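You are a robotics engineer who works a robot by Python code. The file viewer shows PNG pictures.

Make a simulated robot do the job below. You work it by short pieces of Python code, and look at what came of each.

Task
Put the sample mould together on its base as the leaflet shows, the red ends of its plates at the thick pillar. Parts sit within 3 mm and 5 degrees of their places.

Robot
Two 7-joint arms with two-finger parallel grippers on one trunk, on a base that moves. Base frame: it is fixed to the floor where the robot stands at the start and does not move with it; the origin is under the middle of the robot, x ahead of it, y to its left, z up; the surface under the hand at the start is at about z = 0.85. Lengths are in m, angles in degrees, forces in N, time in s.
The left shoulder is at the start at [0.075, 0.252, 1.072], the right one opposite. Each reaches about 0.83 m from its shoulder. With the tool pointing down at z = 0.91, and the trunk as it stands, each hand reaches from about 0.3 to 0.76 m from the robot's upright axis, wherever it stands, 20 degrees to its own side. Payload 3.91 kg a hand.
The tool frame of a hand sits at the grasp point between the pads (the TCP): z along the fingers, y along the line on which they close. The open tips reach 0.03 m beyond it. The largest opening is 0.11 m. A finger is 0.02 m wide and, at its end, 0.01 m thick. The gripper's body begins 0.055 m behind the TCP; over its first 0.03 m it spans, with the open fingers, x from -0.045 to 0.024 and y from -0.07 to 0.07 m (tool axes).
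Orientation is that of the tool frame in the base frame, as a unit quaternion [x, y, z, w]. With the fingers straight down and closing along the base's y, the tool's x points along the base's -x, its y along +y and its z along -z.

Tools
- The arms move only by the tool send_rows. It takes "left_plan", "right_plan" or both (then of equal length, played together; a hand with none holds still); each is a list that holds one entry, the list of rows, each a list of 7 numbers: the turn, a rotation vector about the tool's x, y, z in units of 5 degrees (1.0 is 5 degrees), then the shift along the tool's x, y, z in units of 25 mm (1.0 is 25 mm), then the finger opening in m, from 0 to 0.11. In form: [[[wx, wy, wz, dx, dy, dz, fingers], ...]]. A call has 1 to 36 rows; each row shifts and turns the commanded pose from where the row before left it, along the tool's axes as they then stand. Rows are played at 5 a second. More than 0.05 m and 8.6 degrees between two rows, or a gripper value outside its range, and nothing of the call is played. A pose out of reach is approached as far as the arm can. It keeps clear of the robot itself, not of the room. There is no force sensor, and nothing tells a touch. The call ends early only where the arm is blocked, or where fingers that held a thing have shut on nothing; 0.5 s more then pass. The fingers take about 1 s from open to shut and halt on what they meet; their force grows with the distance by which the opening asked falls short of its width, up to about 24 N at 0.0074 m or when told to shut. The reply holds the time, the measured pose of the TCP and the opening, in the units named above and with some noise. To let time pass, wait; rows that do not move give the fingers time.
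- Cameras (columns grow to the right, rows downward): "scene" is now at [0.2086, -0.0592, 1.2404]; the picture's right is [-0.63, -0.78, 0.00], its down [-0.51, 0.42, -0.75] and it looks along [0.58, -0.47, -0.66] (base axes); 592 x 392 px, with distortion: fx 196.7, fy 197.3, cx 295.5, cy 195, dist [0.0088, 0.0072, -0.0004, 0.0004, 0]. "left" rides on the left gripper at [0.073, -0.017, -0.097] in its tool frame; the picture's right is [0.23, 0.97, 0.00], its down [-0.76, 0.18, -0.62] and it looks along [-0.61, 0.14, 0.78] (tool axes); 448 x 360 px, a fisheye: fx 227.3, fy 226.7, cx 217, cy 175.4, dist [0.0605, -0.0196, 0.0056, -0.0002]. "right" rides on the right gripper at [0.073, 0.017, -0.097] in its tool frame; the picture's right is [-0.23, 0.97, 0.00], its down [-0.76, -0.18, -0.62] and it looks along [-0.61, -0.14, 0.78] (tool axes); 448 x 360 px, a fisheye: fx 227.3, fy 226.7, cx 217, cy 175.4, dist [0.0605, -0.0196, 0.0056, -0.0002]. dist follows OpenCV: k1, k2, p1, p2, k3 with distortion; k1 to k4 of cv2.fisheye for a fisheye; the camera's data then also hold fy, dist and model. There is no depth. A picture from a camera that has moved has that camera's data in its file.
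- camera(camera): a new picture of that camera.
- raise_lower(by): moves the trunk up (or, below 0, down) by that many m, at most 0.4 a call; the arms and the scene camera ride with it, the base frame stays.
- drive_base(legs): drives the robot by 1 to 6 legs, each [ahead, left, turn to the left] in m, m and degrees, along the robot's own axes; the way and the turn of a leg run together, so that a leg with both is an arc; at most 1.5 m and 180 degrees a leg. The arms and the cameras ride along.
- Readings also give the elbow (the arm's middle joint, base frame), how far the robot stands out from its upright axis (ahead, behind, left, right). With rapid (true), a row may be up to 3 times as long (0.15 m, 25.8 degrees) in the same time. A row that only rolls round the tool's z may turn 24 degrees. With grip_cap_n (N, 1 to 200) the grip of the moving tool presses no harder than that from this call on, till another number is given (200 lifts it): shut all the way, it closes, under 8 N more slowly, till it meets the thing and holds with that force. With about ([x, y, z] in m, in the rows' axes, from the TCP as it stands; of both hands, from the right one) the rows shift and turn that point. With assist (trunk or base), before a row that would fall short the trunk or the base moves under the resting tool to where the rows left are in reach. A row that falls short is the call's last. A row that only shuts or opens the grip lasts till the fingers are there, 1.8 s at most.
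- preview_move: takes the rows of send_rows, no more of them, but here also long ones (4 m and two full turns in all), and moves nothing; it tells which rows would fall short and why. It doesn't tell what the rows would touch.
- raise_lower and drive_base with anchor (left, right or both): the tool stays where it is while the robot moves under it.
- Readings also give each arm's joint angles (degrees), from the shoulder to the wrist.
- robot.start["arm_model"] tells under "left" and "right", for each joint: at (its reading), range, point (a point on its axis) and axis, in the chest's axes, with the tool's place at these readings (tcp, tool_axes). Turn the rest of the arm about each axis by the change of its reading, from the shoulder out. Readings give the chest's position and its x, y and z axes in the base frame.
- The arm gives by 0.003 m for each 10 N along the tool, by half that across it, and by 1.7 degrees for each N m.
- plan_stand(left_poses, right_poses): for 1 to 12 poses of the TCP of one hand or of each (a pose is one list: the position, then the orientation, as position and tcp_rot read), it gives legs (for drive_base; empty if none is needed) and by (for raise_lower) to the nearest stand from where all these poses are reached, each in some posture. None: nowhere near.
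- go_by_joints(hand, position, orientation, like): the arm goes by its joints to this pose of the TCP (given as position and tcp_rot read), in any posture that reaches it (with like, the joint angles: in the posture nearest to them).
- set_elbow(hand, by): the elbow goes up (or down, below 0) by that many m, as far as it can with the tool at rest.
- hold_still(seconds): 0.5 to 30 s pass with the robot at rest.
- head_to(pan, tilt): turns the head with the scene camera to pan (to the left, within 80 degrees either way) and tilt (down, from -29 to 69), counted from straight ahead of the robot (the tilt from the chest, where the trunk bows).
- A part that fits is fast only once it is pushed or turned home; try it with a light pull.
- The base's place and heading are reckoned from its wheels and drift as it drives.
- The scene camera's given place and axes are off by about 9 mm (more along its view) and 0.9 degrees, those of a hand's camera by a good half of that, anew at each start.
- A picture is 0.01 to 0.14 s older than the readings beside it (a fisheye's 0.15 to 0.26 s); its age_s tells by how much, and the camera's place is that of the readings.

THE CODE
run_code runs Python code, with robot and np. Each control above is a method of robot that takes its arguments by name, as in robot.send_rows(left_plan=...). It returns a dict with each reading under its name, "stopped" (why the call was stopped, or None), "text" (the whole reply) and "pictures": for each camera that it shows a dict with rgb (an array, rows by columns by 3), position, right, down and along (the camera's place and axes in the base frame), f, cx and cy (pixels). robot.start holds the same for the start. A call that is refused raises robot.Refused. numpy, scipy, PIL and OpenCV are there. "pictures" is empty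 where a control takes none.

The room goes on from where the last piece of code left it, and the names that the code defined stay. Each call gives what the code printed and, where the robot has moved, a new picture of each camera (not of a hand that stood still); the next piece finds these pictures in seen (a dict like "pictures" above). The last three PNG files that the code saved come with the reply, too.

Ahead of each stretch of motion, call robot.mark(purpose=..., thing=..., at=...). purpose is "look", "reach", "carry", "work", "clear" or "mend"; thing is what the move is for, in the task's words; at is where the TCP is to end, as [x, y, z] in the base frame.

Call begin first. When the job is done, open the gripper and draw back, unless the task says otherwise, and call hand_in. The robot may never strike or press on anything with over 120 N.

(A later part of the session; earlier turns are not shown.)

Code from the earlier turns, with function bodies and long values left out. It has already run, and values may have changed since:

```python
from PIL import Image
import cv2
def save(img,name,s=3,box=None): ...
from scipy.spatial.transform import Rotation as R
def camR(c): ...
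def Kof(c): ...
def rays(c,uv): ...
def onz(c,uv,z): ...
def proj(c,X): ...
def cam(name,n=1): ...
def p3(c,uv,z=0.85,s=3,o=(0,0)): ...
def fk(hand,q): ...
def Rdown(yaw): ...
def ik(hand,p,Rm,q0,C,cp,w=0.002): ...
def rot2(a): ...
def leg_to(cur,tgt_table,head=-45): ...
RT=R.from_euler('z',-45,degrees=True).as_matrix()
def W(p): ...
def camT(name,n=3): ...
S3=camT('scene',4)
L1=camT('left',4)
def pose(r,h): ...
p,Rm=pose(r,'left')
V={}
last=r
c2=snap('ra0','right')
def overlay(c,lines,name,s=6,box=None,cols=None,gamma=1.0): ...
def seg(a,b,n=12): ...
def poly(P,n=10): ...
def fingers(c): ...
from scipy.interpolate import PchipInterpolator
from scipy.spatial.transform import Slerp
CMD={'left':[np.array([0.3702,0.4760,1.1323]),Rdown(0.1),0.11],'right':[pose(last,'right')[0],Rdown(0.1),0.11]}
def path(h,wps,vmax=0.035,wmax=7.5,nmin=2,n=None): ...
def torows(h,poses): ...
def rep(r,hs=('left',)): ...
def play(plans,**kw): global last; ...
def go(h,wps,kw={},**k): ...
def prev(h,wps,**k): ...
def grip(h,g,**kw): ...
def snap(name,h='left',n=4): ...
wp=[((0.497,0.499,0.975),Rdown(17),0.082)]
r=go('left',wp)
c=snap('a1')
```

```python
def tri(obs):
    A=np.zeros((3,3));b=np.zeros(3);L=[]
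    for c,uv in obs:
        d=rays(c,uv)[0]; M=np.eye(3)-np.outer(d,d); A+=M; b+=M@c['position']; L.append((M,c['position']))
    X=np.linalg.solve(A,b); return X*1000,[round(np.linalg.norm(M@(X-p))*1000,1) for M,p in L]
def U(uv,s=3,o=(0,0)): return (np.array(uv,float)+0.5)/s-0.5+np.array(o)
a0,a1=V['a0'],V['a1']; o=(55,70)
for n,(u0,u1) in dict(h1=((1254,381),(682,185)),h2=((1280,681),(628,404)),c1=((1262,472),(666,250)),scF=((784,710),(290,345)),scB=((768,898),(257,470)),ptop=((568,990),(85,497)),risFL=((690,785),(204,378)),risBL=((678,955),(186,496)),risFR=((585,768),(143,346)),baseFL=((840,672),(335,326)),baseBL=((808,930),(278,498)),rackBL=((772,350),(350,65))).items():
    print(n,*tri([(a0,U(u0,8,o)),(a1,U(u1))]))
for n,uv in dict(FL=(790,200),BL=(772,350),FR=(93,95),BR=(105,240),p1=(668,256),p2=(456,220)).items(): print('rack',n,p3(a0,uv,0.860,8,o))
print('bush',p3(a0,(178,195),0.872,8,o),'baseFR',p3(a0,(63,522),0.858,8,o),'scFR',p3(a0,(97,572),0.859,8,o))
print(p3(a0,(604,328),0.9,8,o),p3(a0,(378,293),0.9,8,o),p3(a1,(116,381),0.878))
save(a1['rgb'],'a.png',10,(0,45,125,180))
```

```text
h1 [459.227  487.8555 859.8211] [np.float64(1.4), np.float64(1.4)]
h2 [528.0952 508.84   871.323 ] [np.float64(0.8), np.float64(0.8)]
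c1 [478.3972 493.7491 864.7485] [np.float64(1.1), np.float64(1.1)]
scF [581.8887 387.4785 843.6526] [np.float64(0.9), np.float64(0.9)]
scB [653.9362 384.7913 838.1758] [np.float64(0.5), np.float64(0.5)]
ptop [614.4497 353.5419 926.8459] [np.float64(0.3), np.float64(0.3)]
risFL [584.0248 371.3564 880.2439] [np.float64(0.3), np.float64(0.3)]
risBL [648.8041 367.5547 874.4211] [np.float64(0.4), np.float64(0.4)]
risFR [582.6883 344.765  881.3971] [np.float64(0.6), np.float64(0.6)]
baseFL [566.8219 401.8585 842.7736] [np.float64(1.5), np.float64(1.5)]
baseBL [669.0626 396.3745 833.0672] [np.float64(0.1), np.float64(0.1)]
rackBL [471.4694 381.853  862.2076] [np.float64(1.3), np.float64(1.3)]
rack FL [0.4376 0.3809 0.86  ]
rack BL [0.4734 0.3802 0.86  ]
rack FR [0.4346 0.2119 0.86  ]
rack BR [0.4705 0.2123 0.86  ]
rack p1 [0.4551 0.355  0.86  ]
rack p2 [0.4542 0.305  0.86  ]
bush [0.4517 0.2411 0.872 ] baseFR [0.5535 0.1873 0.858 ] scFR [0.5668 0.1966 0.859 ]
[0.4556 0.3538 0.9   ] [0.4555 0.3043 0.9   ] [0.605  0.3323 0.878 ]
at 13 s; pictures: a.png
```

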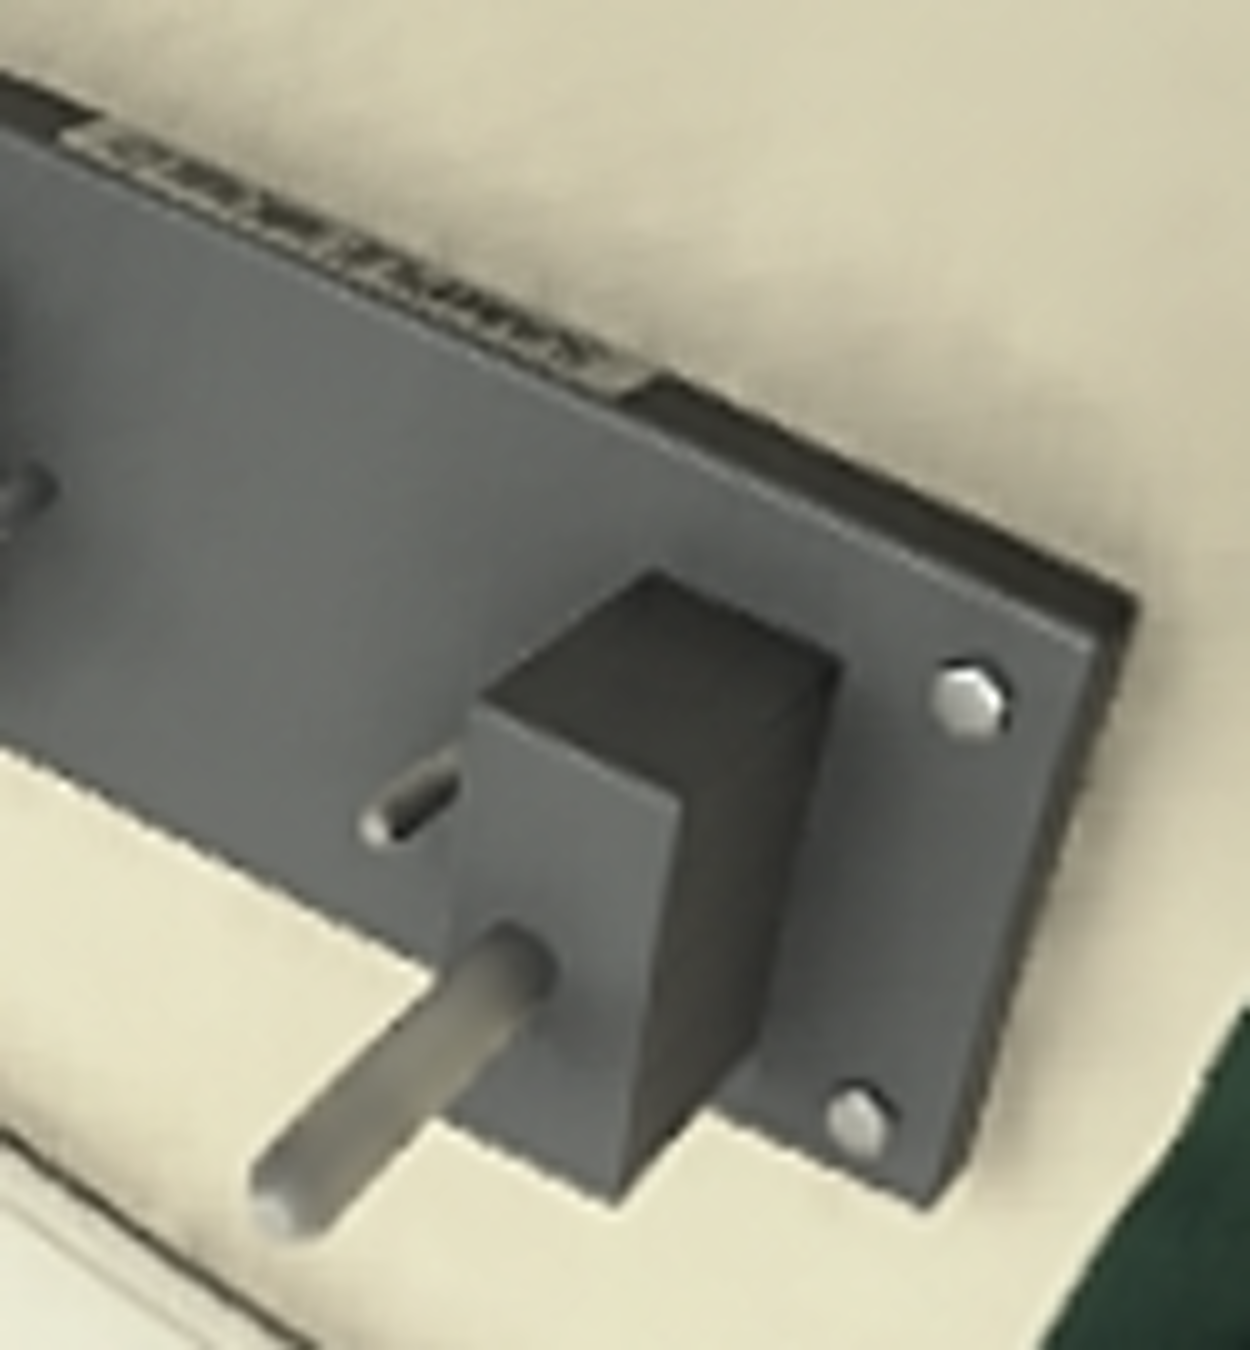

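```python
src=r'''
import numpy as np, cv2
from scipy.ndimage import map_coordinates, spline_filter
PAR={}; PRI={}
def setp(n,v,s): PAR[n]=float(v); PRI[n]=(float(v),float(s))
def setv(n,vs,ss):
    for i,(v,s) in enumerate(zip(vs,ss)): setp(n+'.%d'%i,v,s)
def getv(P,n,k): return np.array([P[n+'.%d'%i] for i in range(k)])
class Rec(dict):
    def __init__(s,d): super().__init__(d); s.used=set()
    def __getitem__(s,k): s.used.add(k); return dict.__getitem__(s,k)
def rv(w): return cv2.Rodrigues(np.radians(np.array(w,float)))[0]
def ortho(M): u,_,vt=np.linalg.svd(M); return u@vt
MOUNT={'left':(np.array([73,-17,-97.]),ortho(np.array([[0.2274,0.9738,0],[-0.7619,0.178,-0.6227],[-0.6064,0.1415,0.7825]]).T)),
       'right':(np.array([73,17,-97.]),ortho(np.array([[-0.2274,0.9738,0],[-0.7619,-0.178,-0.6227],[-0.6064,-0.1415,0.7825]]).T)),
       'scene':(np.zeros(3),np.eye(3))}
VV={}; GEO={}; POSE={}
def addview(name,c,objs,stand='s0',sig=(0.6,0.08)):
    h=c['hand']; mp,mR=MOUNT[h]; Rc=ortho(camR(c))@mR.T; pc=c['position']*1000-Rc@mp
    if h!='scene': pc=(pc+c['tp']*1000)/2; Rc=ortho(0.6*Rc+0.4*c['tR'])
    img=c['rgb'].astype(float)
    VV[name]=dict(name=name,c=c,h=h,p=pc,R=Rc,objs=list(objs),stand=stand,E=None,clicks=[],skip=set(),sp=[spline_filter(img[:,:,k]) for k in range(3)],w=1.0)
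    setv('v_'+name,[0]*6,[sig[0]]*3+[sig[1]]*3)
    if h!='scene': setp('g_'+name,c['grip']*1000,0.3); VV[name]['objs'].append(('fing','tool'))
def toolpose(P,v):
    d=getv(P,'v_'+v['name'],6); return v['p']+d[:3], rv(d[3:])@v['R']
def camof(P,v):
    p,Rm=toolpose(P,v); mp,mR=MOUNT[v['h']]; d=getv(P,'he_'+v['h'],6); Rc=Rm@rv(d[3:])@mR
    c=dict(v['c']); c['position']=p+Rm@(mp+d[:3]); c['right'],c['down'],c['along']=Rc.T; return c
POSE['tool']=toolpose
def flatpose(n,x,y,yaw,s=15,zf=lambda P:P['tz']):
    setv(n,[x,y,yaw],[s,s,s/2]); POSE[n]=lambda P,v:(np.array([P[n+'.0'],P[n+'.1'],zf(P)]),rv([0,0,P[n+'.2']]))
def relpose(n,parent,p,R0,sig,zf=None):
    setv(n,list(p)+[0,0,0],sig)
    def f(P,v):
        pp,RR=POSE[parent](P,v); d=getv(P,n,6); q=d[:3]+(np.array([0,0,zf(P)]) if zf else 0)
        return pp+RR@q, RR@rv(d[3:])@R0
    POSE[n]=f
# primitives: ('box',name,x0,x1,y0,y1,z0,z1,flags) ('cyl',name,x,y,r,z0,z1,flags) ('cir',name,x,y,r,z) ('seg',name,a,b)
def curves(P,v,c):
    out={}; sol=[]
    for g,pn in v['objs']:
        p,Rm=POSE[pn](P,v); cl=Rm.T@(c['position']-p)
        for q in GEO[g](P,v):
            k=(pn if g=='pin' else g)+':'+q[1]
            if q[0]=='seg': out[k]=(0,p,Rm,q[2],q[3])
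            elif q[0]=='cir': out[k]=(1,p,Rm,(q[2],q[3],q[5]),q[4])
            elif q[0]=='box':
                x0,x1,y0,y1,z0,z1,fl=q[2:]; cs=[(x0,y0),(x1,y0),(x1,y1),(x0,y1)]; sol.append((q,p,Rm))
                for i in range(4):
                    a,b=cs[i],cs[(i+1)%4]
                    if 't' in fl: out[k+'.t%d'%i]=(0,p,Rm,a+(z1,),b+(z1,))
                    if 'b' in fl: out[k+'.b%d'%i]=(0,p,Rm,a+(z0,),b+(z0,))
                    if 'v' in fl: out[k+'.v%d'%i]=(0,p,Rm,a+(z0,),a+(z1,))
            elif q[0]=='cyl':
                x,y,r,z0,z1,fl=q[2:]; sol.append((q,p,Rm))
                if 't' in fl: out[k+'.t']=(1,p,Rm,(x,y,z1),r)
                if 'b' in fl: out[k+'.b']=(1,p,Rm,(x,y,z0),r)
                if 'v' in fl:
                    D=np.hypot(cl[0]-x,cl[1]-y); a0=np.arctan2(cl[1]-y,cl[0]-x); da=np.arccos(min(r/D,0.99))
                    for s in (0,1):
                        a=a0+(2*s-1)*da; xy=(x+r*np.cos(a),y+r*np.sin(a)); out[k+'.v%d'%s]=(0,p,Rm,xy+(z0,),xy+(z1,))
    return out,sol
def cpts(cv,t):
    ty,p,Rm,a,b=cv
    if ty==0: a=np.array(a); L=a+np.outer(t,np.array(b)-a)
    else: L=np.array(a)+b*np.stack([np.cos(2*np.pi*t),np.sin(2*np.pi*t),0*t],1)
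    return L@Rm.T+p
def visible(X,cpos,sol,e=0.15):
    ok=np.ones(len(X),bool)
    for q,p,Rm in sol:
        o=(X-p)@Rm; d=(cpos-p)@Rm-o; d=np.where(abs(d)<1e-9,1e-9,d)
        if q[0]=='box':
            lo=np.array([q[2],q[4],q[6]])+e; hi=np.array([q[3],q[5],q[7]])-e
            if 'g' not in q[8]: lo[2]-=e*0.98
            t0=(lo-o)/d; t1=(hi-o)/d; a=np.minimum(t0,t1).max(1); b=np.maximum(t0,t1).min(1)
        else:
            ox=o[:,0]-q[2]; oy=o[:,1]-q[3]; A=d[:,0]**2+d[:,1]**2; B=ox*d[:,0]+oy*d[:,1]; D=B*B-A*(ox*ox+oy*oy-(q[4]-e)**2)
            sq=np.sqrt(np.maximum(D,0)); t0=(q[5]-o[:,2])/d[:,2]; t1=(q[6]-e-o[:,2])/d[:,2]
            a=np.maximum((-B-sq)/A,np.minimum(t0,t1)); b=np.where(D>0,np.minimum((-B+sq)/A,np.maximum(t0,t1)),-1e9)
        ok&=~((np.maximum(a,0)<np.minimum(b,1)))
    return ok
MASK={}
for h,pl in dict(left=[(36,215),(52,178),(92,182),(120,196),(200,211),(290,226),(362,230),(380,275),(405,360),(12,360),(14,300)],right=[(8,320),(38,251),(66,251),(100,263),(220,256),(360,229),(388,205),(420,199),(448,225),(448,360),(0,360)]).items():
    m=np.zeros((360,448),np.uint8); cv2.circle(m,(219,177),255,1,-1); cv2.fillPoly(m,[np.array(pl,np.int32)],0); m[:3]=0;m[-3:]=0;m[:,:3]=0;m[:,-3:]=0; MASK[h]=m
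m=np.zeros((392,592),np.uint8); m[3:-3,3:-3]=1; MASK['scene']=m
def inmask(h,uv):
    m=MASK[h]; i=np.clip(uv[:,1].round(),0,m.shape[0]-1).astype(int); j=np.clip(uv[:,0].round(),0,m.shape[1]-1).astype(int); return m[i,j]>0
def match(v,w=2.0,gmin=5):
    c=camof(PAR,v); cv,sol=curves(PAR,v,c); E=[]; S=[]
    for k,q in cv.items():
        uv=proj(c,cpts(q,np.linspace(0,1,13))); L=np.linalg.norm(np.diff(uv,axis=0),axis=1).sum()
        if L<4: continue
        n=int(np.clip(L/2,3,40 if L<300 else 90)); t=(np.arange(n)+0.5)/n
        if q[0]==0: mg=min(1.5/L,0.3); t=mg+t*(1-2*mg)
        X=cpts(q,t); uv=proj(c,X); ok=inmask(v['h'],uv)
        if not ok.any(): continue
        ok&=visible(X,c['position'],[s for s in sol if not (k.startswith('fing') and s[0][1].startswith('F'))])
        if not ok.any(): continue
        t=t[ok]; uv=uv[ok]; tg=proj(c,cpts(q,t+1e-3))-uv; tg/=np.linalg.norm(tg,axis=1)[:,None]; S.append((k,t,uv,tg))
    for k,t,uv,tg in S:
        if any(k.startswith(s) for s in v['skip']): continue
        nm=np.stack([-tg[:,1],tg[:,0]],1); s=np.arange(-w-0.75,w+0.76,0.25)
        Q=uv[:,None,None,:]+s[None,:,None,None]*nm[:,None,None,:]+np.array([-0.8,0,0.8])[None,None,:,None]*tg[:,None,None,:]
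        pr=np.stack([map_coordinates(im,[Q[...,1],Q[...,0]],order=3,prefilter=False,mode='nearest').mean(2) for im in v['sp']],2)
        g=np.linalg.norm(pr[:,4:]-pr[:,:-4],axis=2)/1.732; ss=s[2:-2]
        pk=np.zeros_like(g,bool); pk[:,1:-1]=(g[:,1:-1]>=g[:,:-2])&(g[:,1:-1]>g[:,2:])
        sc=np.where(pk,g*np.exp(-0.5*(ss/(w*0.7))**2),0); j=np.clip(sc.argmax(1),1,len(ss)-2); i=np.arange(len(t))
        ga,gb,gc=g[i,j-1],g[i,j],g[i,j+1]; off=ss[j]+0.125*(ga-gc)/np.minimum(ga-2*gb+gc,-1e-6)
        ok=(sc.max(1)>0)&(gb>gmin)
        ou=np.vstack([x[2] for x in S if x[0]!=k]+[np.zeros((1,2))]); ot=np.vstack([x[3] for x in S if x[0]!=k]+[np.zeros((1,2))])
        dd=ou[None]-uv[:,None]; near=(abs((dd*nm[:,None]).sum(2))<1.8)&(abs((dd*tg[:,None]).sum(2))<2.0)&(abs(tg@ot.T)>0.8); ok&=~near.any(1)
        if ok.any(): E.append((k,t[ok],(uv+off[:,None]*nm)[ok],nm[ok],np.minimum(1,gb[ok]/25)))
    v['E']=E
def resid(P,v):
    c=camof(P,v); out=[np.zeros(0)]
    if v['E']:
        cv,_=curves(P,v,c); X=np.vstack([cpts(cv[e[0]],e[1]) for e in v['E']])
        out.append(((proj(c,X)-np.vstack([e[2] for e in v['E']]))*np.vstack([e[3] for e in v['E']])).sum(1))
    for pn,f,uv,sg in v['clicks']:
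        p,Rm=POSE[pn](P,v); out.append((proj(c,Rm@np.array(f(P))+p)[0]-uv)/sg)
    return np.concatenate(out)
COV={}; EXTRA=[]
def solve(names,free=None,ws=(3,2,1.5,1.2),inner=3,sig=0.6,verbose=True):
    vs=[VV[n] for n in names]
    for w in ws:
        for v in vs:
            if w: match(v,w)
            else: v['E']=None
        blocks=[]; allp=set()
        for v in vs:
            rec=Rec(PAR); r0=resid(rec,v); us=sorted(k for k in rec.used if PRI[k][1]>0 and (free is None or any(k.startswith(f) for f in free)))
            J=np.zeros((len(r0),len(us))); P=dict(PAR)
            for i,k in enumerate(us): P[k]+=1e-3; J[:,i]=(resid(P,v)-r0)/1e-3; P[k]=PAR[k]
            blocks.append((v,us,J)); allp|=set(us)
        allp=sorted(allp); ix={k:i for i,k in enumerate(allp)}
        for it in range(inner):
            H=np.diag([1/PRI[k][1]**2 for k in allp]); b=np.array([(PAR[k]-PRI[k][0])/PRI[k][1]**2 for k in allp])
            for v,us,J in blocks:
                r=resid(PAR,v); wt=np.ones(len(r))
                if v['E']:
                    we=np.concatenate([e[4] for e in v['E']]); n=len(we); wt[:n]=v['w']*we/sig**2/(1+(r[:n]/(0.25*w))**2)
                id_=[ix[k] for k in us]; H[np.ix_(id_,id_)]+=J.T@(J*wt[:,None]); b[id_]+=J.T@(wt*r)
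            d=-np.linalg.solve(H,b)
            for k,x in zip(allp,d): PAR[k]+=x
    Ci=np.linalg.inv(H)
    for k in allp: COV[k]=np.sqrt(Ci[ix[k],ix[k]])
    if verbose: print(' '.join('%s:%d/%.2f'%(v['name'],len(resid(PAR,v)),np.median(abs(resid(PAR,v)))) for v in vs))
def show(*pre):
    for p in pre: print('  '.join('%s=%.2f(%.2f)'%(k,PAR[k],COV.get(k,0)) for k in PAR if k.startswith(p)))
def draw(name,fn,s=4,box=None,gamma=1.0,dots=True,extra=[]):
    v=VV[name]; c=camof(PAR,v); cv,sol=curves(PAR,v,c); L=[]
    for k,q in cv.items():
        X=cpts(q,np.linspace(0,1,50)); ok=visible(X,c['position'],[s_ for s_ in sol if not (k.startswith('fing') and s_[0][1].startswith('F'))])&inmask(v['h'],proj(c,X))
        for grp in np.split(np.arange(50),np.where(np.diff(ok.astype(int))!=0)[0]+1):
            if ok[grp[0]] and len(grp)>1: L.append(X[grp])
    overlay(c,L+list(extra),fn,s,box,cols=[(255,0,255)]*len(L)+[(0,255,255)]*len(extra),gamma=gamma)
    if dots and v['E']:
        a=np.array(Image.open(fn)); o=np.array(box[:2]) if box else 0
        for e in v['E']:
            for u in e[2]: cv2.circle(a,tuple(int(round(x)) for x in (u-o+0.5)*s-0.5),1,(255,255,0),-1)
        Image.fromarray(a).save(fn)
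'''
exec(src)
for h in ('left','right'): setv('he_'+h,[0]*6,[5,5,5,0.6,0.6,0.6])
setv('he_scene',[0]*6,[9,9,12,1,1,1])
setp('tz',850,6)
for k,v,s in [('f.w',9.5,1),('f.z',30,0.4),('f.g',0,0.5),('f.tap',0,1)]: setp(k,v,s)
def g_fing(P,v):
    g=P['g_'+v['name']]/2+P['f.g']; w=P['f.w']; z=P['f.z']; w2=w+P['f.tap']; o=[]
    for s in (-1,1):
        y=sorted([s*(g-0.5),s*(g+11.5)]); y2=sorted([s*(g-0.5),s*(g+18)])
        o+=[('box','F%d'%s,-11,11,y[0],y[1],0,31,'g'),('box','FF%d'%s,-12,12,y2[0],y2[1],-60,12,'g')]
        if s*(s*g-MOUNT[v['h']][0][1])>6: o+=[('seg','tip%d'%s,(w-1,s*g,z),(-w+1,s*g,z)),('seg','far%d'%s,(-w,s*g,z-1),(-w2,s*g,z-40)),('seg','near%d'%s,(w,s*g,z-1),(w2,s*g,z-40))]
        o+=[('seg','top%d'%s,(w,s*(g+0.3),z),(w,s*(g+4.5),z))] if False else []
    return o
GEO['fing']=g_fing
for k,v,s in [('L',110,4),('W',45,3),('T',8,2),('r0',54,3),('r1',78,3),('rW',30,3),('rH',30,4),('px',66,3),('pr1',5,1),('pr2',7.5,1),('pH',68,5),('gx',40,2),('gr',2.5,0.6),('gH',20,4),('sx',100,3),('sy',35,3),('sr',4,1),('sH',2,1),('red',4,1.5)]: setp('m.'+k,v,s)
def g_mould(P,v):
    m=lambda k:P['m.'+k]
    o=[('box','base',-m('L'),m('L'),-m('W'),m('W'),-m('T'),0,'tb'),('box','r1',-m('r1'),-m('r0'),-m('rW'),m('rW'),0,m('rH'),'tv'),('box','r2',m('r0'),m('r1'),-m('rW'),m('rW'),0,m('rH'),'tv'),('box','red',m('r1'),m('r1')+m('red'),-m('rW'),m('rW'),0,m('rH'),''),
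       ('cyl','p1',-m('px'),0,m('pr1'),m('rH'),m('pH'),'v'),('cyl','p2',m('px'),0,m('pr2'),m('rH'),m('pH'),'v'),('cyl','g1',-m('gx'),0,m('gr'),0,m('gH'),'v'),('cyl','g2',m('gx'),0,m('gr'),0,m('gH'),'v')]
    o+=[('cir','s%d%d'%(a,b),a*m('sx'),b*m('sy'),m('sr'),m('sH')) for a in (-1,1) for b in (-1,1)]
    return o
GEO['mould']=g_mould
for k,v,s in [('L',50,2),('W',29,2),('T',8,2),('hr',3.2,0.6),('cx',18,2),('cr',6.5,1)]: setp('gr.'+k,v,s)
def g_green(P,v):
    m=lambda k:P['gr.'+k]
    return [('box','b',-m('L'),m('L'),-m('W'),m('W'),0,m('T'),'tb')]+[('cir','h%d'%a,a*P['m.gx'],0,m('hr'),m('T')) for a in (-1,1)]+[('cir','c%d'%a,a*m('cx'),0,m('cr'),m('T')) for a in (-1,1)]
GEO['green']=g_green
for k,v,s in [('L',85,4),('W',18,2),('T',10,3),('x1',-59,3),('x2',-9,3),('x3',55,3),('hr',6.5,1)]: setp('rk.'+k,v,s)
for k,v,s in [('R',14,2),('H',10,3),('hr',2.5,1)]: setp('bu.'+k,v,s)
def g_rack(P,v):
    m=lambda k:P['rk.'+k]
    return [('box','b',-m('L'),m('L'),-m('W'),m('W'),0,m('T'),'t'),('cir','h1',m('x1'),0,m('hr'),m('T')),('cir','h2',m('x2'),0,m('hr'),m('T'))]
GEO['rack']=g_rack
GEO['bush']=lambda P,v:[('cyl','head',0,0,P['bu.R'],0,P['bu.H'],'tv'),('cir','h',0,0,P['bu.hr'],P['bu.H'])]
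setp('pin.r',3,0.6); setp('pin.H',46,4)
GEO['pin']=lambda P,v:[('cyl','s',0,0,P['pin.r'],7,P['pin.H'],'v')]
GEO['table']=lambda P,v:[('seg','e',(0,-700,0),(0,700,0))]
flatpose('P_m0',601,293,-90.5,zf=lambda P:P['tz']+P['m.T']); flatpose('P_g0',498,498.5,17); flatpose('P_r0',454,296,-90.5); flatpose('P_t0',378,350,0)
relpose('P_p1','P_r0',(-59,0,4),np.eye(3),[3,3,0,0,0,0]); relpose('P_p2','P_r0',(-9,0,4),np.eye(3),[3,3,0,0,0,0]); relpose('P_b0','P_r0',(55,0,0),np.eye(3),[3,3,0,0,0,0],zf=lambda P:P['rk.T'])
O0=[('mould','P_m0'),('green','P_g0'),('rack','P_r0'),('pin','P_p1'),('pin','P_p2'),('bush','P_b0'),('table','P_t0')]
S3['hand']='scene'
for n,c in dict(a0=a0,a1=a1,ra0=V['ra0'],s3=S3).items(): addview(n,c,O0)
def scr(a,b): return lambda P:(a*P['m.sx'],b*P['m.sy'],P['m.sH'])
def gh(a): return lambda P:(a*P['m.gx'],0,P['gr.T'])
def gc(a,b): return lambda P:(a*P['gr.L'],b*P['gr.W'],P['gr.T'])
def ptop(a): return lambda P:(a*P['m.px'],0,P['m.pH'])
def gtop(a): return lambda P:(a*P['m.gx'],0,P['m.gH'])
def rkc(a,b): return lambda P:(a*P['rk.L'],b*P['rk.W'],P['rk.T'])
def ris(k,b): return lambda P:(-P['m.'+k],b*P['m.rW'],P['m.rH'])
btop=lambda P:(0,0,P['bu.H']); pintop=lambda P:(0,0,P['pin.H'])
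def ft(n,a,s): return lambda P:(a*P['f.w'],s*(P['g_'+n]/2+P['f.g']),P['f.z'])
o=(55,70); sg=0.7
VV['a0']['clicks']=[(pn,f,U(u,8,o),sg) for pn,f,u in [('P_m0',scr(-1,-1),(784,710)),('P_m0',scr(-1,1),(768,898)),('P_m0',scr(1,-1),(97,572)),('P_m0',ptop(-1),(568,988)),('P_g0',gh(-1),(1254,381)),('P_g0',gh(1),(1280,681)),('P_g0',gc(1,1),(1398,708)),('P_g0',gc(-1,-1),(1120,348)),('P_b0',btop,(178,195)),('P_p1',pintop,(604,328)),('P_p2',pintop,(378,293)),('P_r0',rkc(-1,1),(772,350)),('P_r0',rkc(1,-1),(93,95)),('P_m0',ris('r1',-1),(690,785))]]+[('tool',ft('a0',1,-1),U((860,172),12,(70,105)),1),('tool',ft('a0',-1,-1),U((842,470),12,(70,105)),1),('tool',ft('a0',1,1),U((283,160),12,(275,140)),1),('tool',ft('a0',-1,1),U((158,400),12,(275,140)),1)]
VV['a1']['clicks']=[(pn,f,U(u),sg) for pn,f,u in [('P_m0',scr(-1,-1),(290,345)),('P_m0',scr(-1,1),(257,470)),('P_m0',ptop(-1),(85,497)),('P_g0',gh(-1),(682,185)),('P_g0',gh(1),(628,404)),('P_g0',gc(1,1),(698,444)),('P_g0',gc(-1,-1),(598,130)),('P_r0',rkc(-1,1),(350,65)),('P_m0',gtop(-1),(113,383)),('P_m0',ris('r1',-1),(204,375)),('P_m0',ris('r1',1),(185,497)),('P_m0',ris('r0',-1),(143,344))]]
VV['ra0']['clicks']=[(pn,f,U(u),sg) for pn,f,u in [('P_m0',scr(-1,-1),(1168,369)),('P_m0',scr(1,-1),(869,414)),('P_m0',scr(1,1),(871,505)),('P_m0',ptop(-1),(1189,494)),('P_m0',ptop(1),(975,545)),('P_g0',gh(-1),(1302,183)),('P_g0',gh(1),(1309,297)),('P_b0',btop,(948,200)),('P_p1',pintop,(1190,200)),('P_p2',pintop,(1104,204)),('P_r0',rkc(1,-1),(877,162))]]
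o=(185,195)
VV['s3']['clicks']=[(pn,f,U(u,8,o),sg) for pn,f,u in [('P_m0',scr(-1,-1),(143,540)),('P_m0',scr(-1,1),(158,354)),('P_m0',scr(1,-1),(855,367)),('P_m0',scr(1,1),(801,214)),('P_m0',ptop(-1),(200,222)),('P_m0',ptop(1),(708,104)),('P_m0',gtop(-1),(348,333)),('P_m0',gtop(1),(633,270)),('P_b0',btop,(815,777)),('P_p1',pintop,(248,877)),('P_p2',pintop,(506,798)),('P_r0',rkc(-1,1),(180,915)),('P_r0',rkc(1,-1),(967,842))]]+[('P_g0',gh(-1),U((402,1027)),sg),('P_g0',gh(1),U((396,896)),sg)]
import time; t=time.time()
N0=['a0','a1','ra0','s3']
solve(N0,ws=(0,0,0)); solve(N0,ws=(2.5,2,1.5,1.2)); print(time.time()-t)
show('he_left','he_right','he_scene','tz','f.','m.','gr.','rk.','bu.','pin.','P_m0','P_g0','P_r0','P_t0','v_a0','v_a1')
draw('a0','a.png',6,(45,60,330,230)); draw('a1','b.png',5,(0,0,330,230)); draw('ra0','c.png',7,(260,30,448,200))
```

```text
a0:36/0.24 a1:24/0.25 ra0:22/0.26 s3:30/0.18
a0:578/0.13 a1:598/0.14 ra0:587/0.11 s3:682/0.09
2.529538631439209
he_left.0=6.00(0.64)  he_left.1=-3.47(0.34)  he_left.2=-8.18(1.07)  he_left.3=0.35(0.08)  he_left.4=0.04(0.13)  he_left.5=-0.40(0.10)
he_right.0=-6.07(0.55)  he_right.1=1.46(0.35)  he_right.2=14.35(0.94)  he_right.3=0.00(0.10)  he_right.4=-0.22(0.15)  he_right.5=0.35(0.12)
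he_scene.0=-0.43(1.19)  he_scene.1=-1.71(1.37)  he_scene.2=9.41(1.23)  he_scene.3=-0.01(0.16)  he_scene.4=0.58(0.16)  he_scene.5=0.28(0.13)
tz=851.52(1.48)
f.w=9.77(0.14)  f.z=29.96(0.40)  f.g=0.90(0.36)  f.tap=0.08(0.21)
m.L=109.25(0.28)  m.W=44.42(0.16)  m.T=11.69(0.27)  m.r0=55.39(0.24)  m.r1=81.56(0.22)  m.rW=28.80(0.17)  m.rH=36.46(0.24)  m.px=65.89(0.21)  m.pr1=4.92(0.11)  m.pr2=7.18(0.29)  m.pH=82.13(0.60)  m.gx=39.97(0.19)  m.gr=2.61(0.27)  m.gH=28.28(0.88)  m.sx=97.72(0.29)  m.sy=31.92(0.24)  m.sr=3.86(0.16)  m.sH=2.89(0.30)  m.red=4.00(1.50)
gr.L=50.90(0.18)  gr.W=29.03(0.11)  gr.T=10.69(0.28)  gr.hr=2.98(0.14)  gr.cx=17.91(0.14)  gr.cr=6.40(0.09)
rk.L=84.85(0.22)  rk.W=18.12(0.08)  rk.T=16.02(0.39)  rk.x1=-59.88(0.36)  rk.x2=-9.99(0.36)  rk.x3=55.00(0.00)  rk.hr=6.45(0.16)
bu.R=11.97(0.22)  bu.H=11.63(0.58)  bu.hr=2.38(0.29)
pin.r=2.83(0.11)  pin.H=54.60(0.86)
P_m0.0=598.74(1.00)  P_m0.1=288.27(0.50)  P_m0.2=-90.78(0.12)
P_g0.0=493.81(0.85)  P_g0.1=494.89(0.58)  P_g0.2=17.57(0.15)
P_r0.0=449.14(0.79)  P_r0.1=290.35(0.44)  P_r0.2=-90.73(0.12)
P_t0.0=380.08(0.74)  P_t0.1=349.04(14.98)  P_t0.2=-0.76(0.10)
v_a0.0=-0.23(0.49)  v_a0.1=0.29(0.48)  v_a0.2=0.63(0.51)  v_a0.3=0.01(0.07)  v_a0.4=-0.01(0.07)  v_a0.5=-0.05(0.06)
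v_a1.0=0.04(0.48)  v_a1.1=-0.60(0.47)  v_a1.2=-0.19(0.49)  v_a1.3=-0.03(0.07)  v_a1.4=0.00(0.07)  v_a1.5=0.06(0.06)
at 13 s; pictures: a.png, b.png, c.png
```

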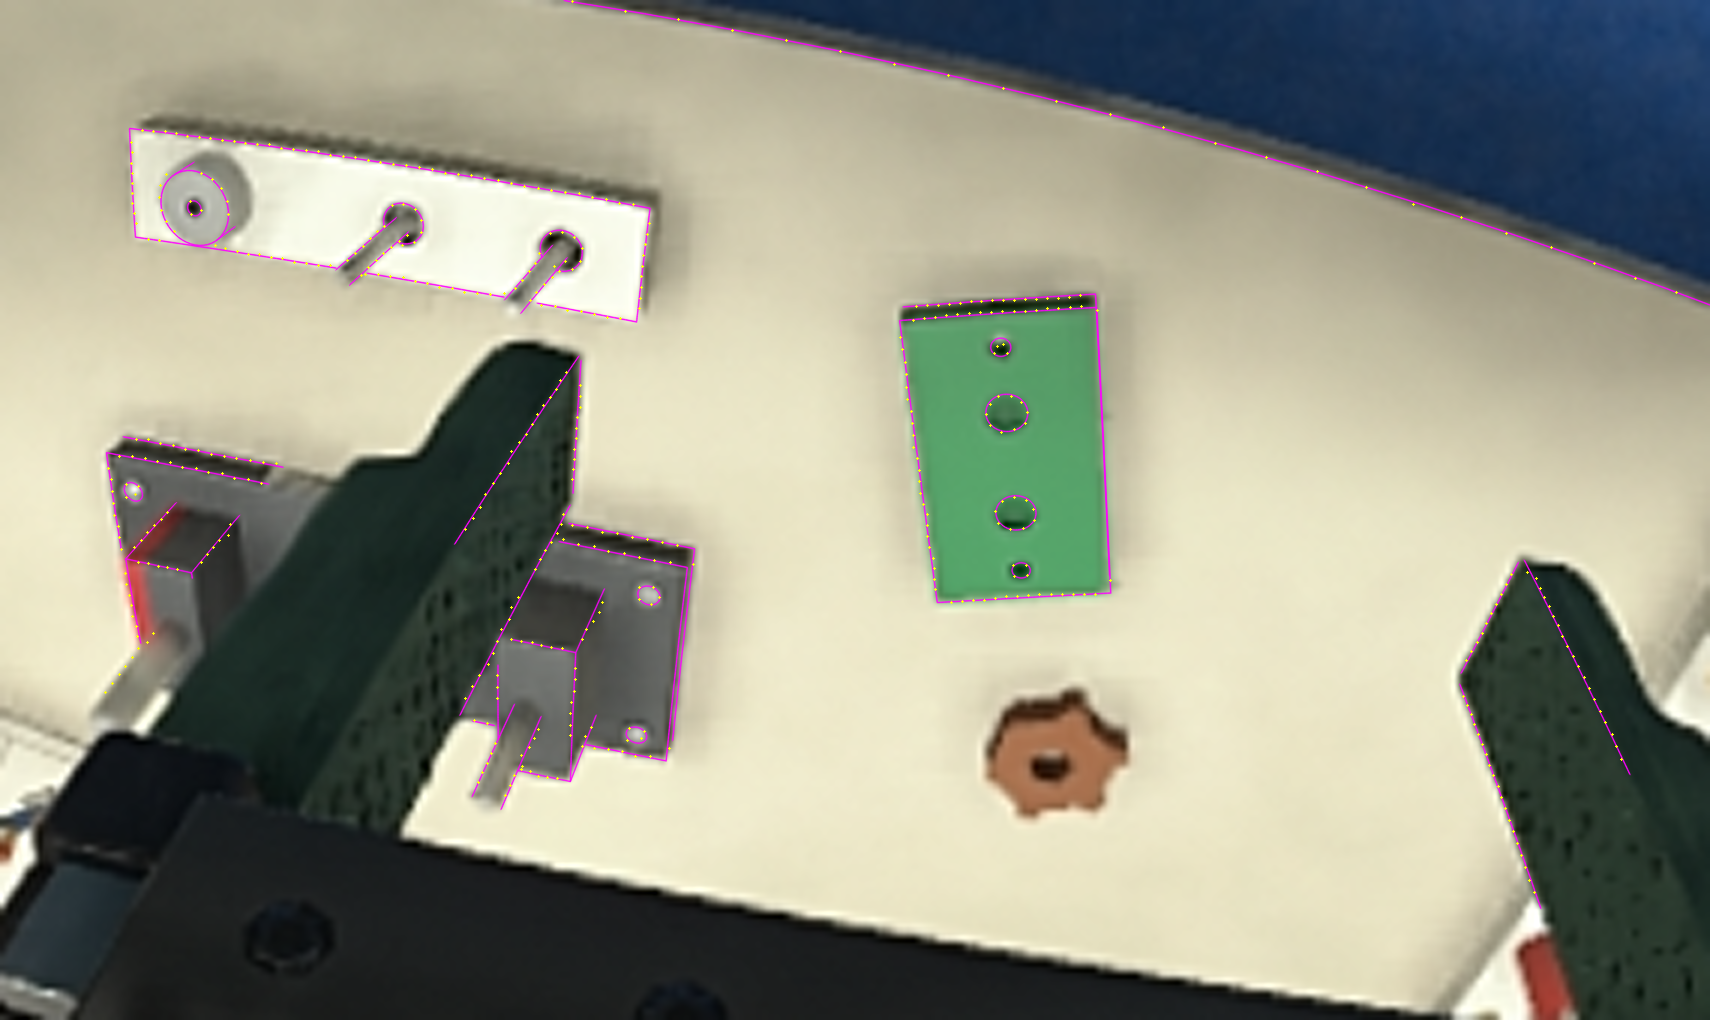

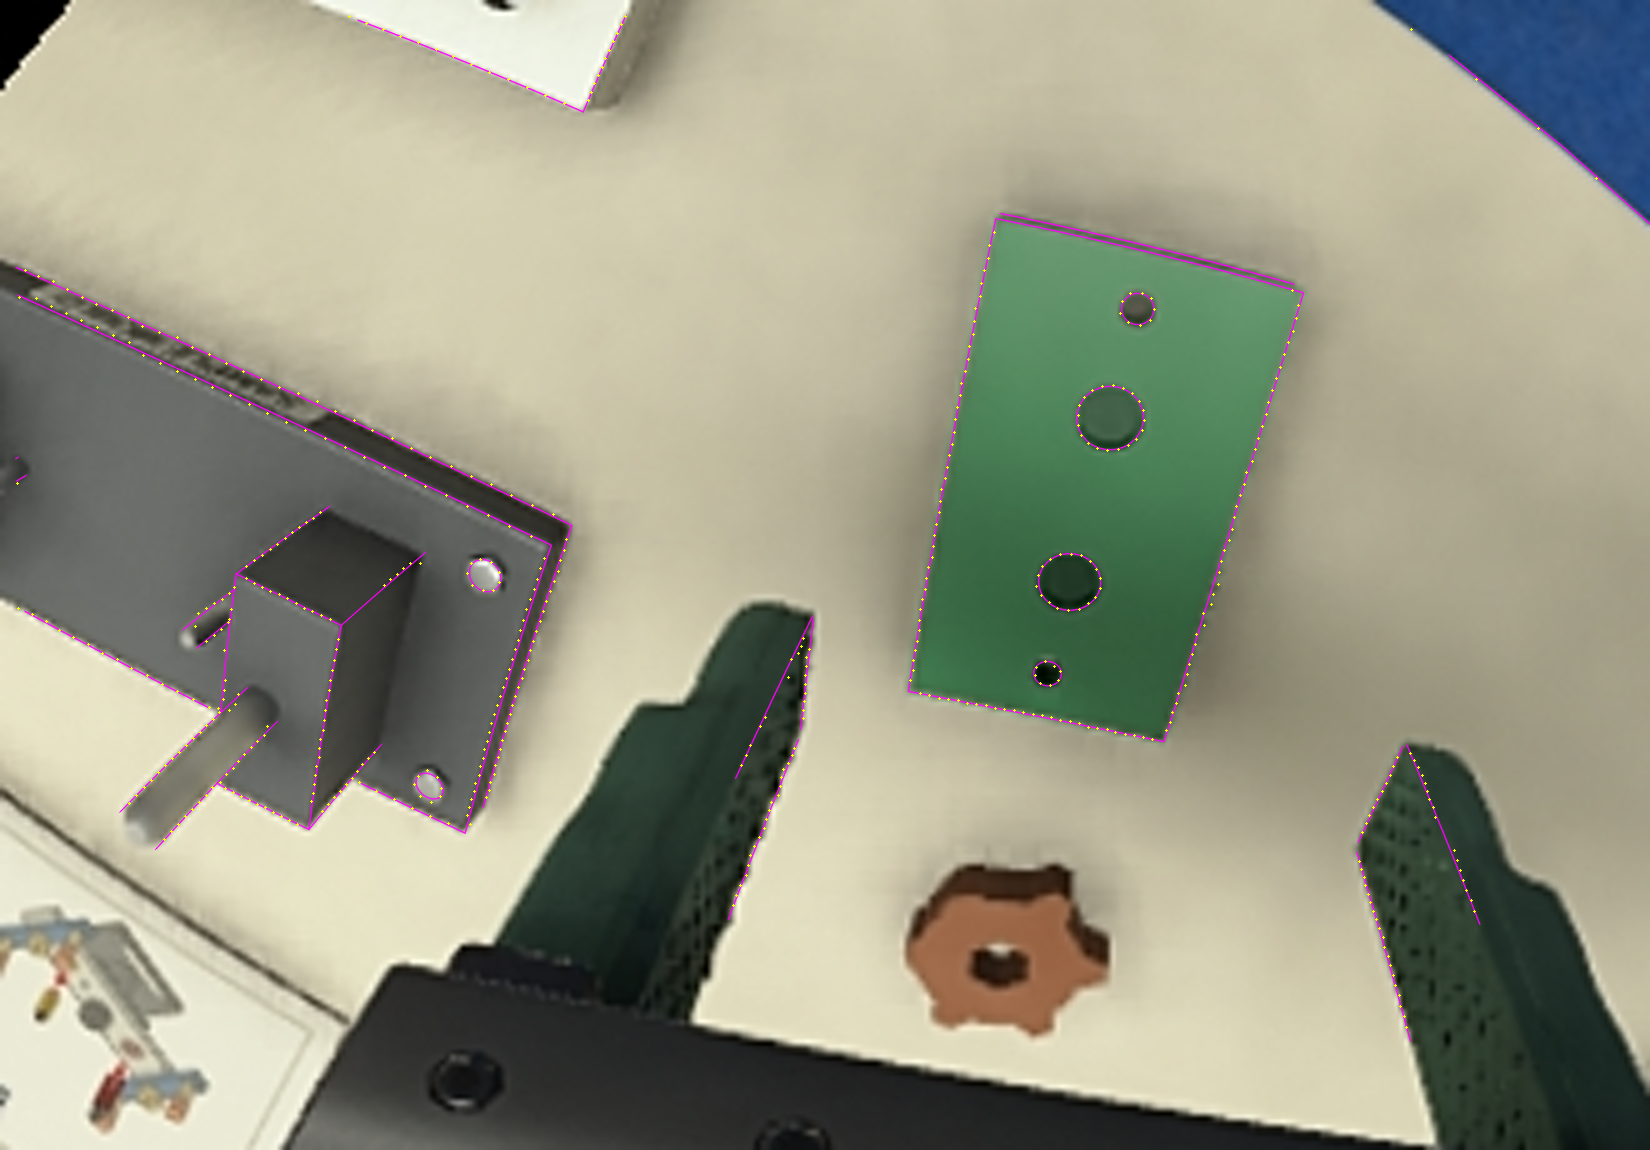

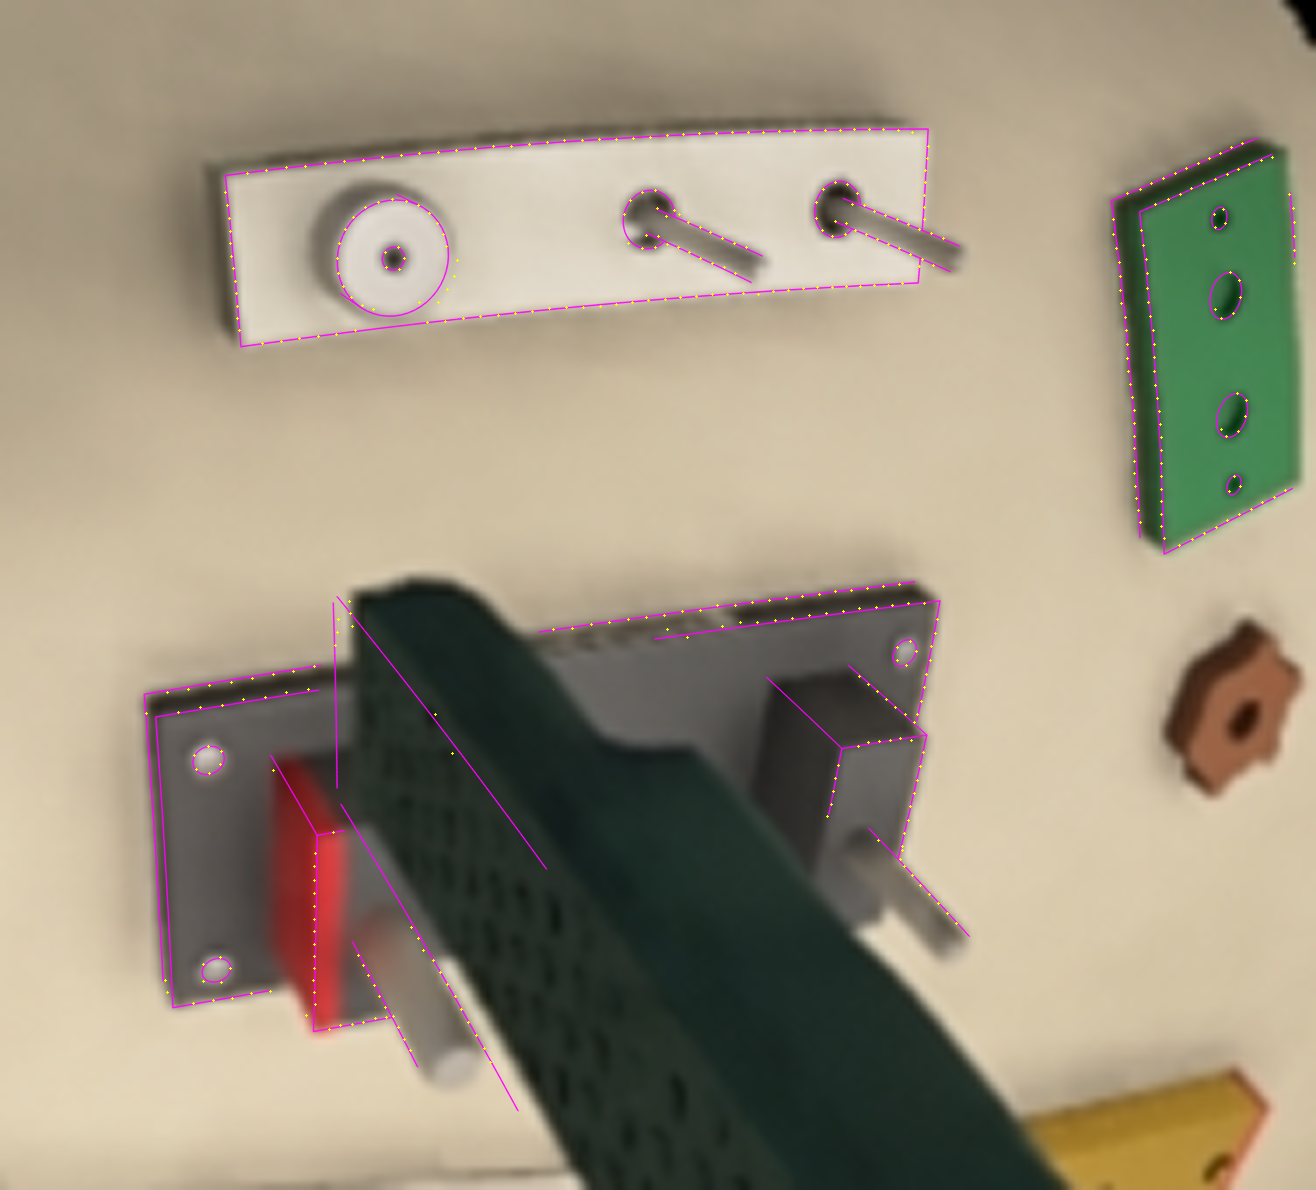

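```python
setp('m.red',0.01,0); setp('bu.R',14,1.5)
GEO['bush']=lambda P,v:[('cyl','head',0,0,P['bu.R'],0,P['bu.H']-1.5,'bv'),('cir','h',0,0,P['bu.hr'],P['bu.H'])]
for h in ('left','right'):
    for i in range(3): PRI['he_%s.%d'%(h,i)]=(0,10)
VV['ra0']['clicks']+=[('tool',ft('ra0',1,1),U((932,345)),1),('tool',ft('ra0',-1,1),U((935,430)),1),('tool',ft('ra0',1,-1),U((366,463)),1),('tool',ft('ra0',-1,-1),U((405,535)),1)]
solve(['ra0'],free=['he_right','v_ra0'],ws=(0,0,3)); solve(N0,ws=(3,2,1.5,1.2,1.2))
show('he_left','he_right','he_scene','tz','f.','m.','gr.','rk.','bu.','pin.','P_m0','P_g0','P_r0','P_t0','v_a0','v_a1','v_ra0','g_')
draw('ra0','c.png',4,(0,30,448,260))
```

```text
ra0:643/0.13
a0:563/0.13 a1:597/0.14 ra0:634/0.11 s3:679/0.09
he_left.0=5.67(0.65)  he_left.1=-3.62(0.34)  he_left.2=-7.93(1.10)  he_left.3=0.33(0.08)  he_left.4=0.10(0.13)  he_left.5=-0.49(0.10)
he_right.0=-6.84(0.55)  he_right.1=0.13(0.32)  he_right.2=16.00(0.93)  he_right.3=-0.07(0.09)  he_right.4=-0.24(0.14)  he_right.5=0.22(0.10)
he_scene.0=0.40(1.19)  he_scene.1=-1.88(1.38)  he_scene.2=10.45(1.24)  he_scene.3=-0.06(0.16)  he_scene.4=0.45(0.15)  he_scene.5=0.23(0.13)
tz=850.31(1.49)
f.w=9.67(0.13)  f.z=29.98(0.40)  f.g=0.82(0.37)  f.tap=0.08(0.19)
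m.L=109.45(0.28)  m.W=44.48(0.16)  m.T=11.67(0.27)  m.r0=55.43(0.25)  m.r1=81.64(0.22)  m.rW=28.84(0.17)  m.rH=36.52(0.24)  m.px=65.99(0.21)  m.pr1=4.92(0.11)  m.pr2=7.27(0.32)  m.pH=82.29(0.61)  m.gx=40.03(0.19)  m.gr=2.62(0.26)  m.gH=28.38(0.88)  m.sx=97.85(0.29)  m.sy=31.96(0.24)  m.sr=3.86(0.16)  m.sH=2.89(0.31)  m.red=0.01(1.50)
gr.L=51.00(0.18)  gr.W=29.09(0.10)  gr.T=10.72(0.28)  gr.hr=2.99(0.14)  gr.cx=17.95(0.14)  gr.cr=6.41(0.10)
rk.L=85.00(0.22)  rk.W=18.13(0.08)  rk.T=16.05(0.38)  rk.x1=-59.98(0.36)  rk.x2=-9.96(0.37)  rk.x3=55.00(0.00)  rk.hr=6.46(0.16)
bu.R=13.89(0.22)  bu.H=11.67(0.79)  bu.hr=2.39(0.29)
pin.r=2.83(0.11)  pin.H=54.61(0.86)
P_m0.0=599.51(1.01)  P_m0.1=288.26(0.49)  P_m0.2=-90.71(0.11)
P_g0.0=494.08(0.86)  P_g0.1=495.06(0.58)  P_g0.2=17.67(0.14)
P_r0.0=449.71(0.80)  P_r0.1=290.00(0.44)  P_r0.2=-90.62(0.12)
P_t0.0=380.47(0.74)  P_t0.1=348.95(14.98)  P_t0.2=-0.64(0.09)
v_a0.0=-0.25(0.49)  v_a0.1=0.13(0.48)  v_a0.2=0.65(0.51)  v_a0.3=-0.01(0.07)  v_a0.4=-0.01(0.07)  v_a0.5=-0.04(0.06)
v_a1.0=0.10(0.47)  v_a1.1=-0.59(0.47)  v_a1.2=-0.52(0.48)  v_a1.3=-0.02(0.07)  v_a1.4=0.01(0.07)  v_a1.5=0.06(0.06)
v_ra0.0=0.15(0.53)  v_ra0.1=0.50(0.56)  v_ra0.2=-0.12(0.53)  v_ra0.3=0.02(0.07)  v_ra0.4=-0.01(0.08)  v_ra0.5=-0.02(0.07)
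g_a0=109.98(0.25)  g_a1=81.33(0.23)  g_ra0=110.04(0.28)
at 13 s; pictures: c.png
```

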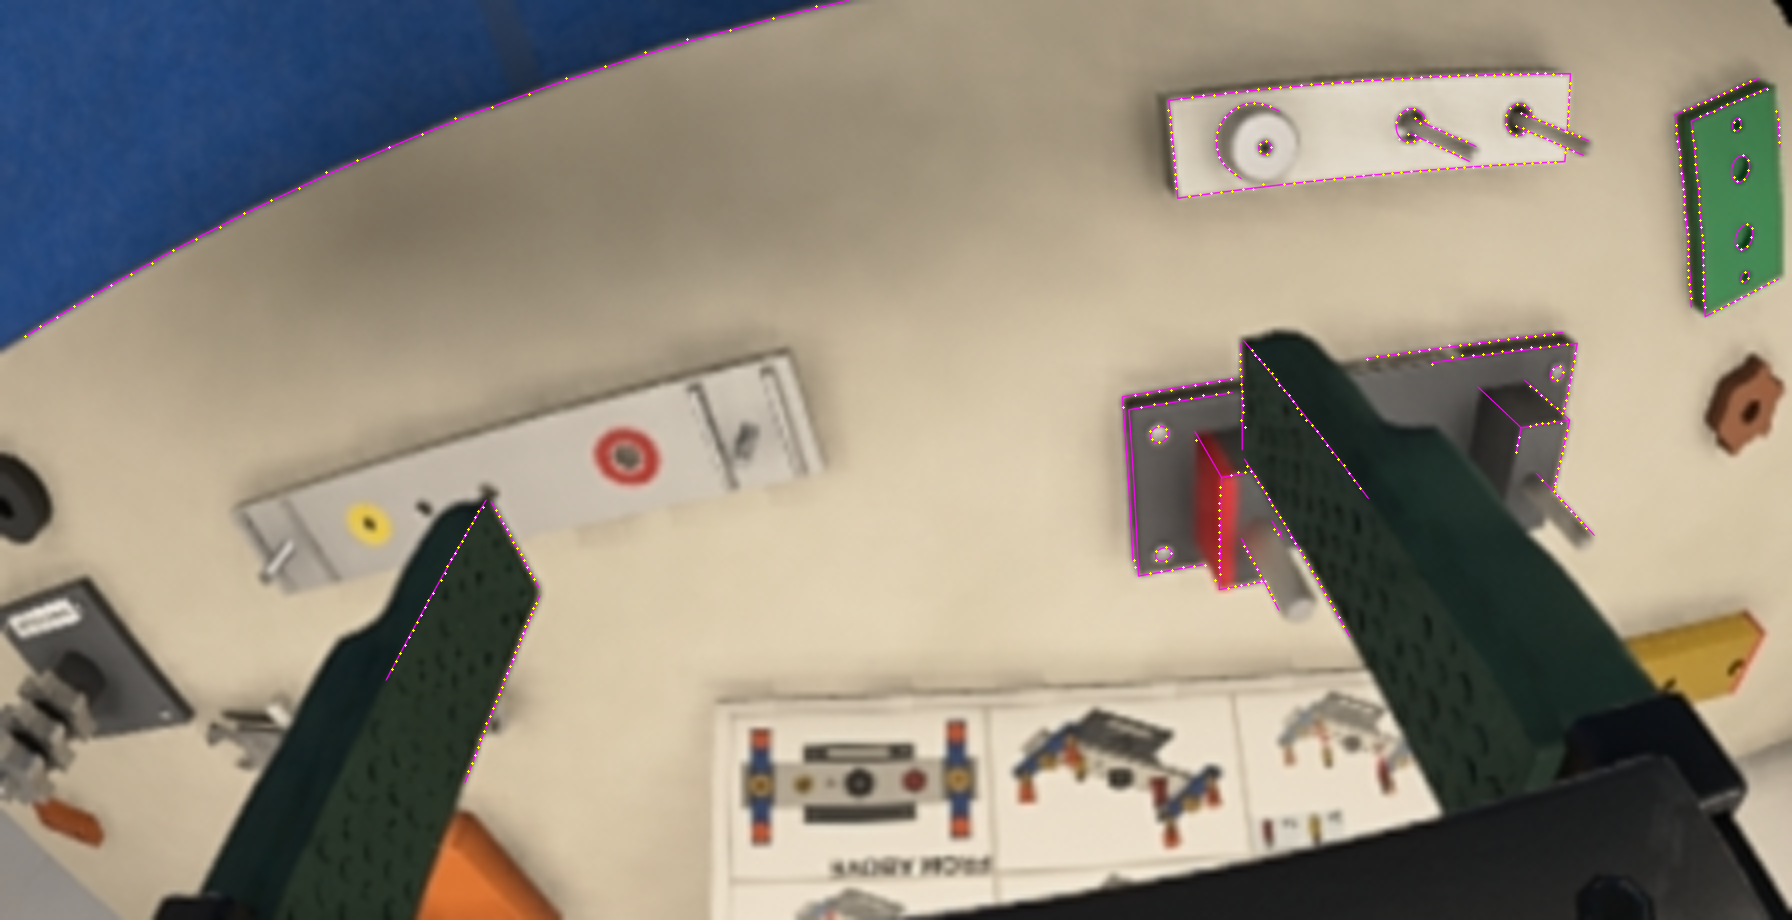

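```python
r=go('left',[((0.4941,0.4951,0.915),Rdown(17.7),0.078),((0.4941,0.4951,0.8832),Rdown(17.7),0.078)],vmax=0.025)
c=snap('a2'); addview('a2',c,O0); N0.append('a2')
solve(['a2'],free=['v_a2','g_a2'],ws=(4,3)); solve(N0,ws=(2,1.5,1.2,1.2))
show('he_left','tz','f.','gr.','P_m0','P_g0','v_a2')
def rel(name,a,b):
    v=VV[name]; pa,Ra=POSE[a](PAR,v); pb,Rb=POSE[b](PAR,v); return Rb.T@(pa-pb),Rb.T@Ra
def rvd(M): return np.degrees(R.from_matrix(M).as_rotvec())
p,M=rel('a2','tool','P_g0'); print(p,rvd(M@Rdown(0).T))
draw('a2','a.png',4,(0,0,400,250))
```

```text
t 14.3 stopped: None base [0.2473, 0.1796, -44.8] chest [0.1079 0.3019 1.0836]
left at [0.4938 0.4946 0.8838] err mm [-0.3 -0.5  0.6] rot err [-0.06  0.1  -0.13] grip 0.0782 q [124.3, 47.6, -92.9, 119.8, 91.2, -88.3, 89.8] elbow [0.37 0.78 1.08]
a2 cam in cmd frame [ 74.6 -16.1 -97.4]
a2:520/0.18
a0:585/0.14 a1:598/0.13 ra0:626/0.12 s3:680/0.10 a2:511/0.13
he_left.0=5.25(0.60)  he_left.1=-3.57(0.29)  he_left.2=-7.56(1.04)  he_left.3=0.32(0.07)  he_left.4=0.16(0.10)  he_left.5=-0.49(0.09)
tz=846.98(1.30)
f.w=9.64(0.13)  f.z=29.96(0.40)  f.g=0.58(0.33)  f.tap=0.08(0.18)
gr.L=51.28(0.15)  gr.W=29.23(0.08)  gr.T=11.13(0.23)  gr.hr=3.20(0.07)  gr.cx=18.04(0.09)  gr.cr=6.44(0.06)
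P_m0.0=600.48(0.89)  P_m0.1=287.95(0.44)  P_m0.2=-90.64(0.11)
P_g0.0=494.69(0.72)  P_g0.1=495.54(0.48)  P_g0.2=17.67(0.11)
v_a2.0=0.09(0.39)  v_a2.1=0.15(0.38)  v_a2.2=1.93(0.42)  v_a2.3=-0.01(0.06)  v_a2.4=-0.01(0.07)  v_a2.5=0.01(0.05)
[-1.6408  0.099  38.6018] [-0.0157  0.0788 -0.0591]
at 14 s; pictures: scene, left, a.png
```

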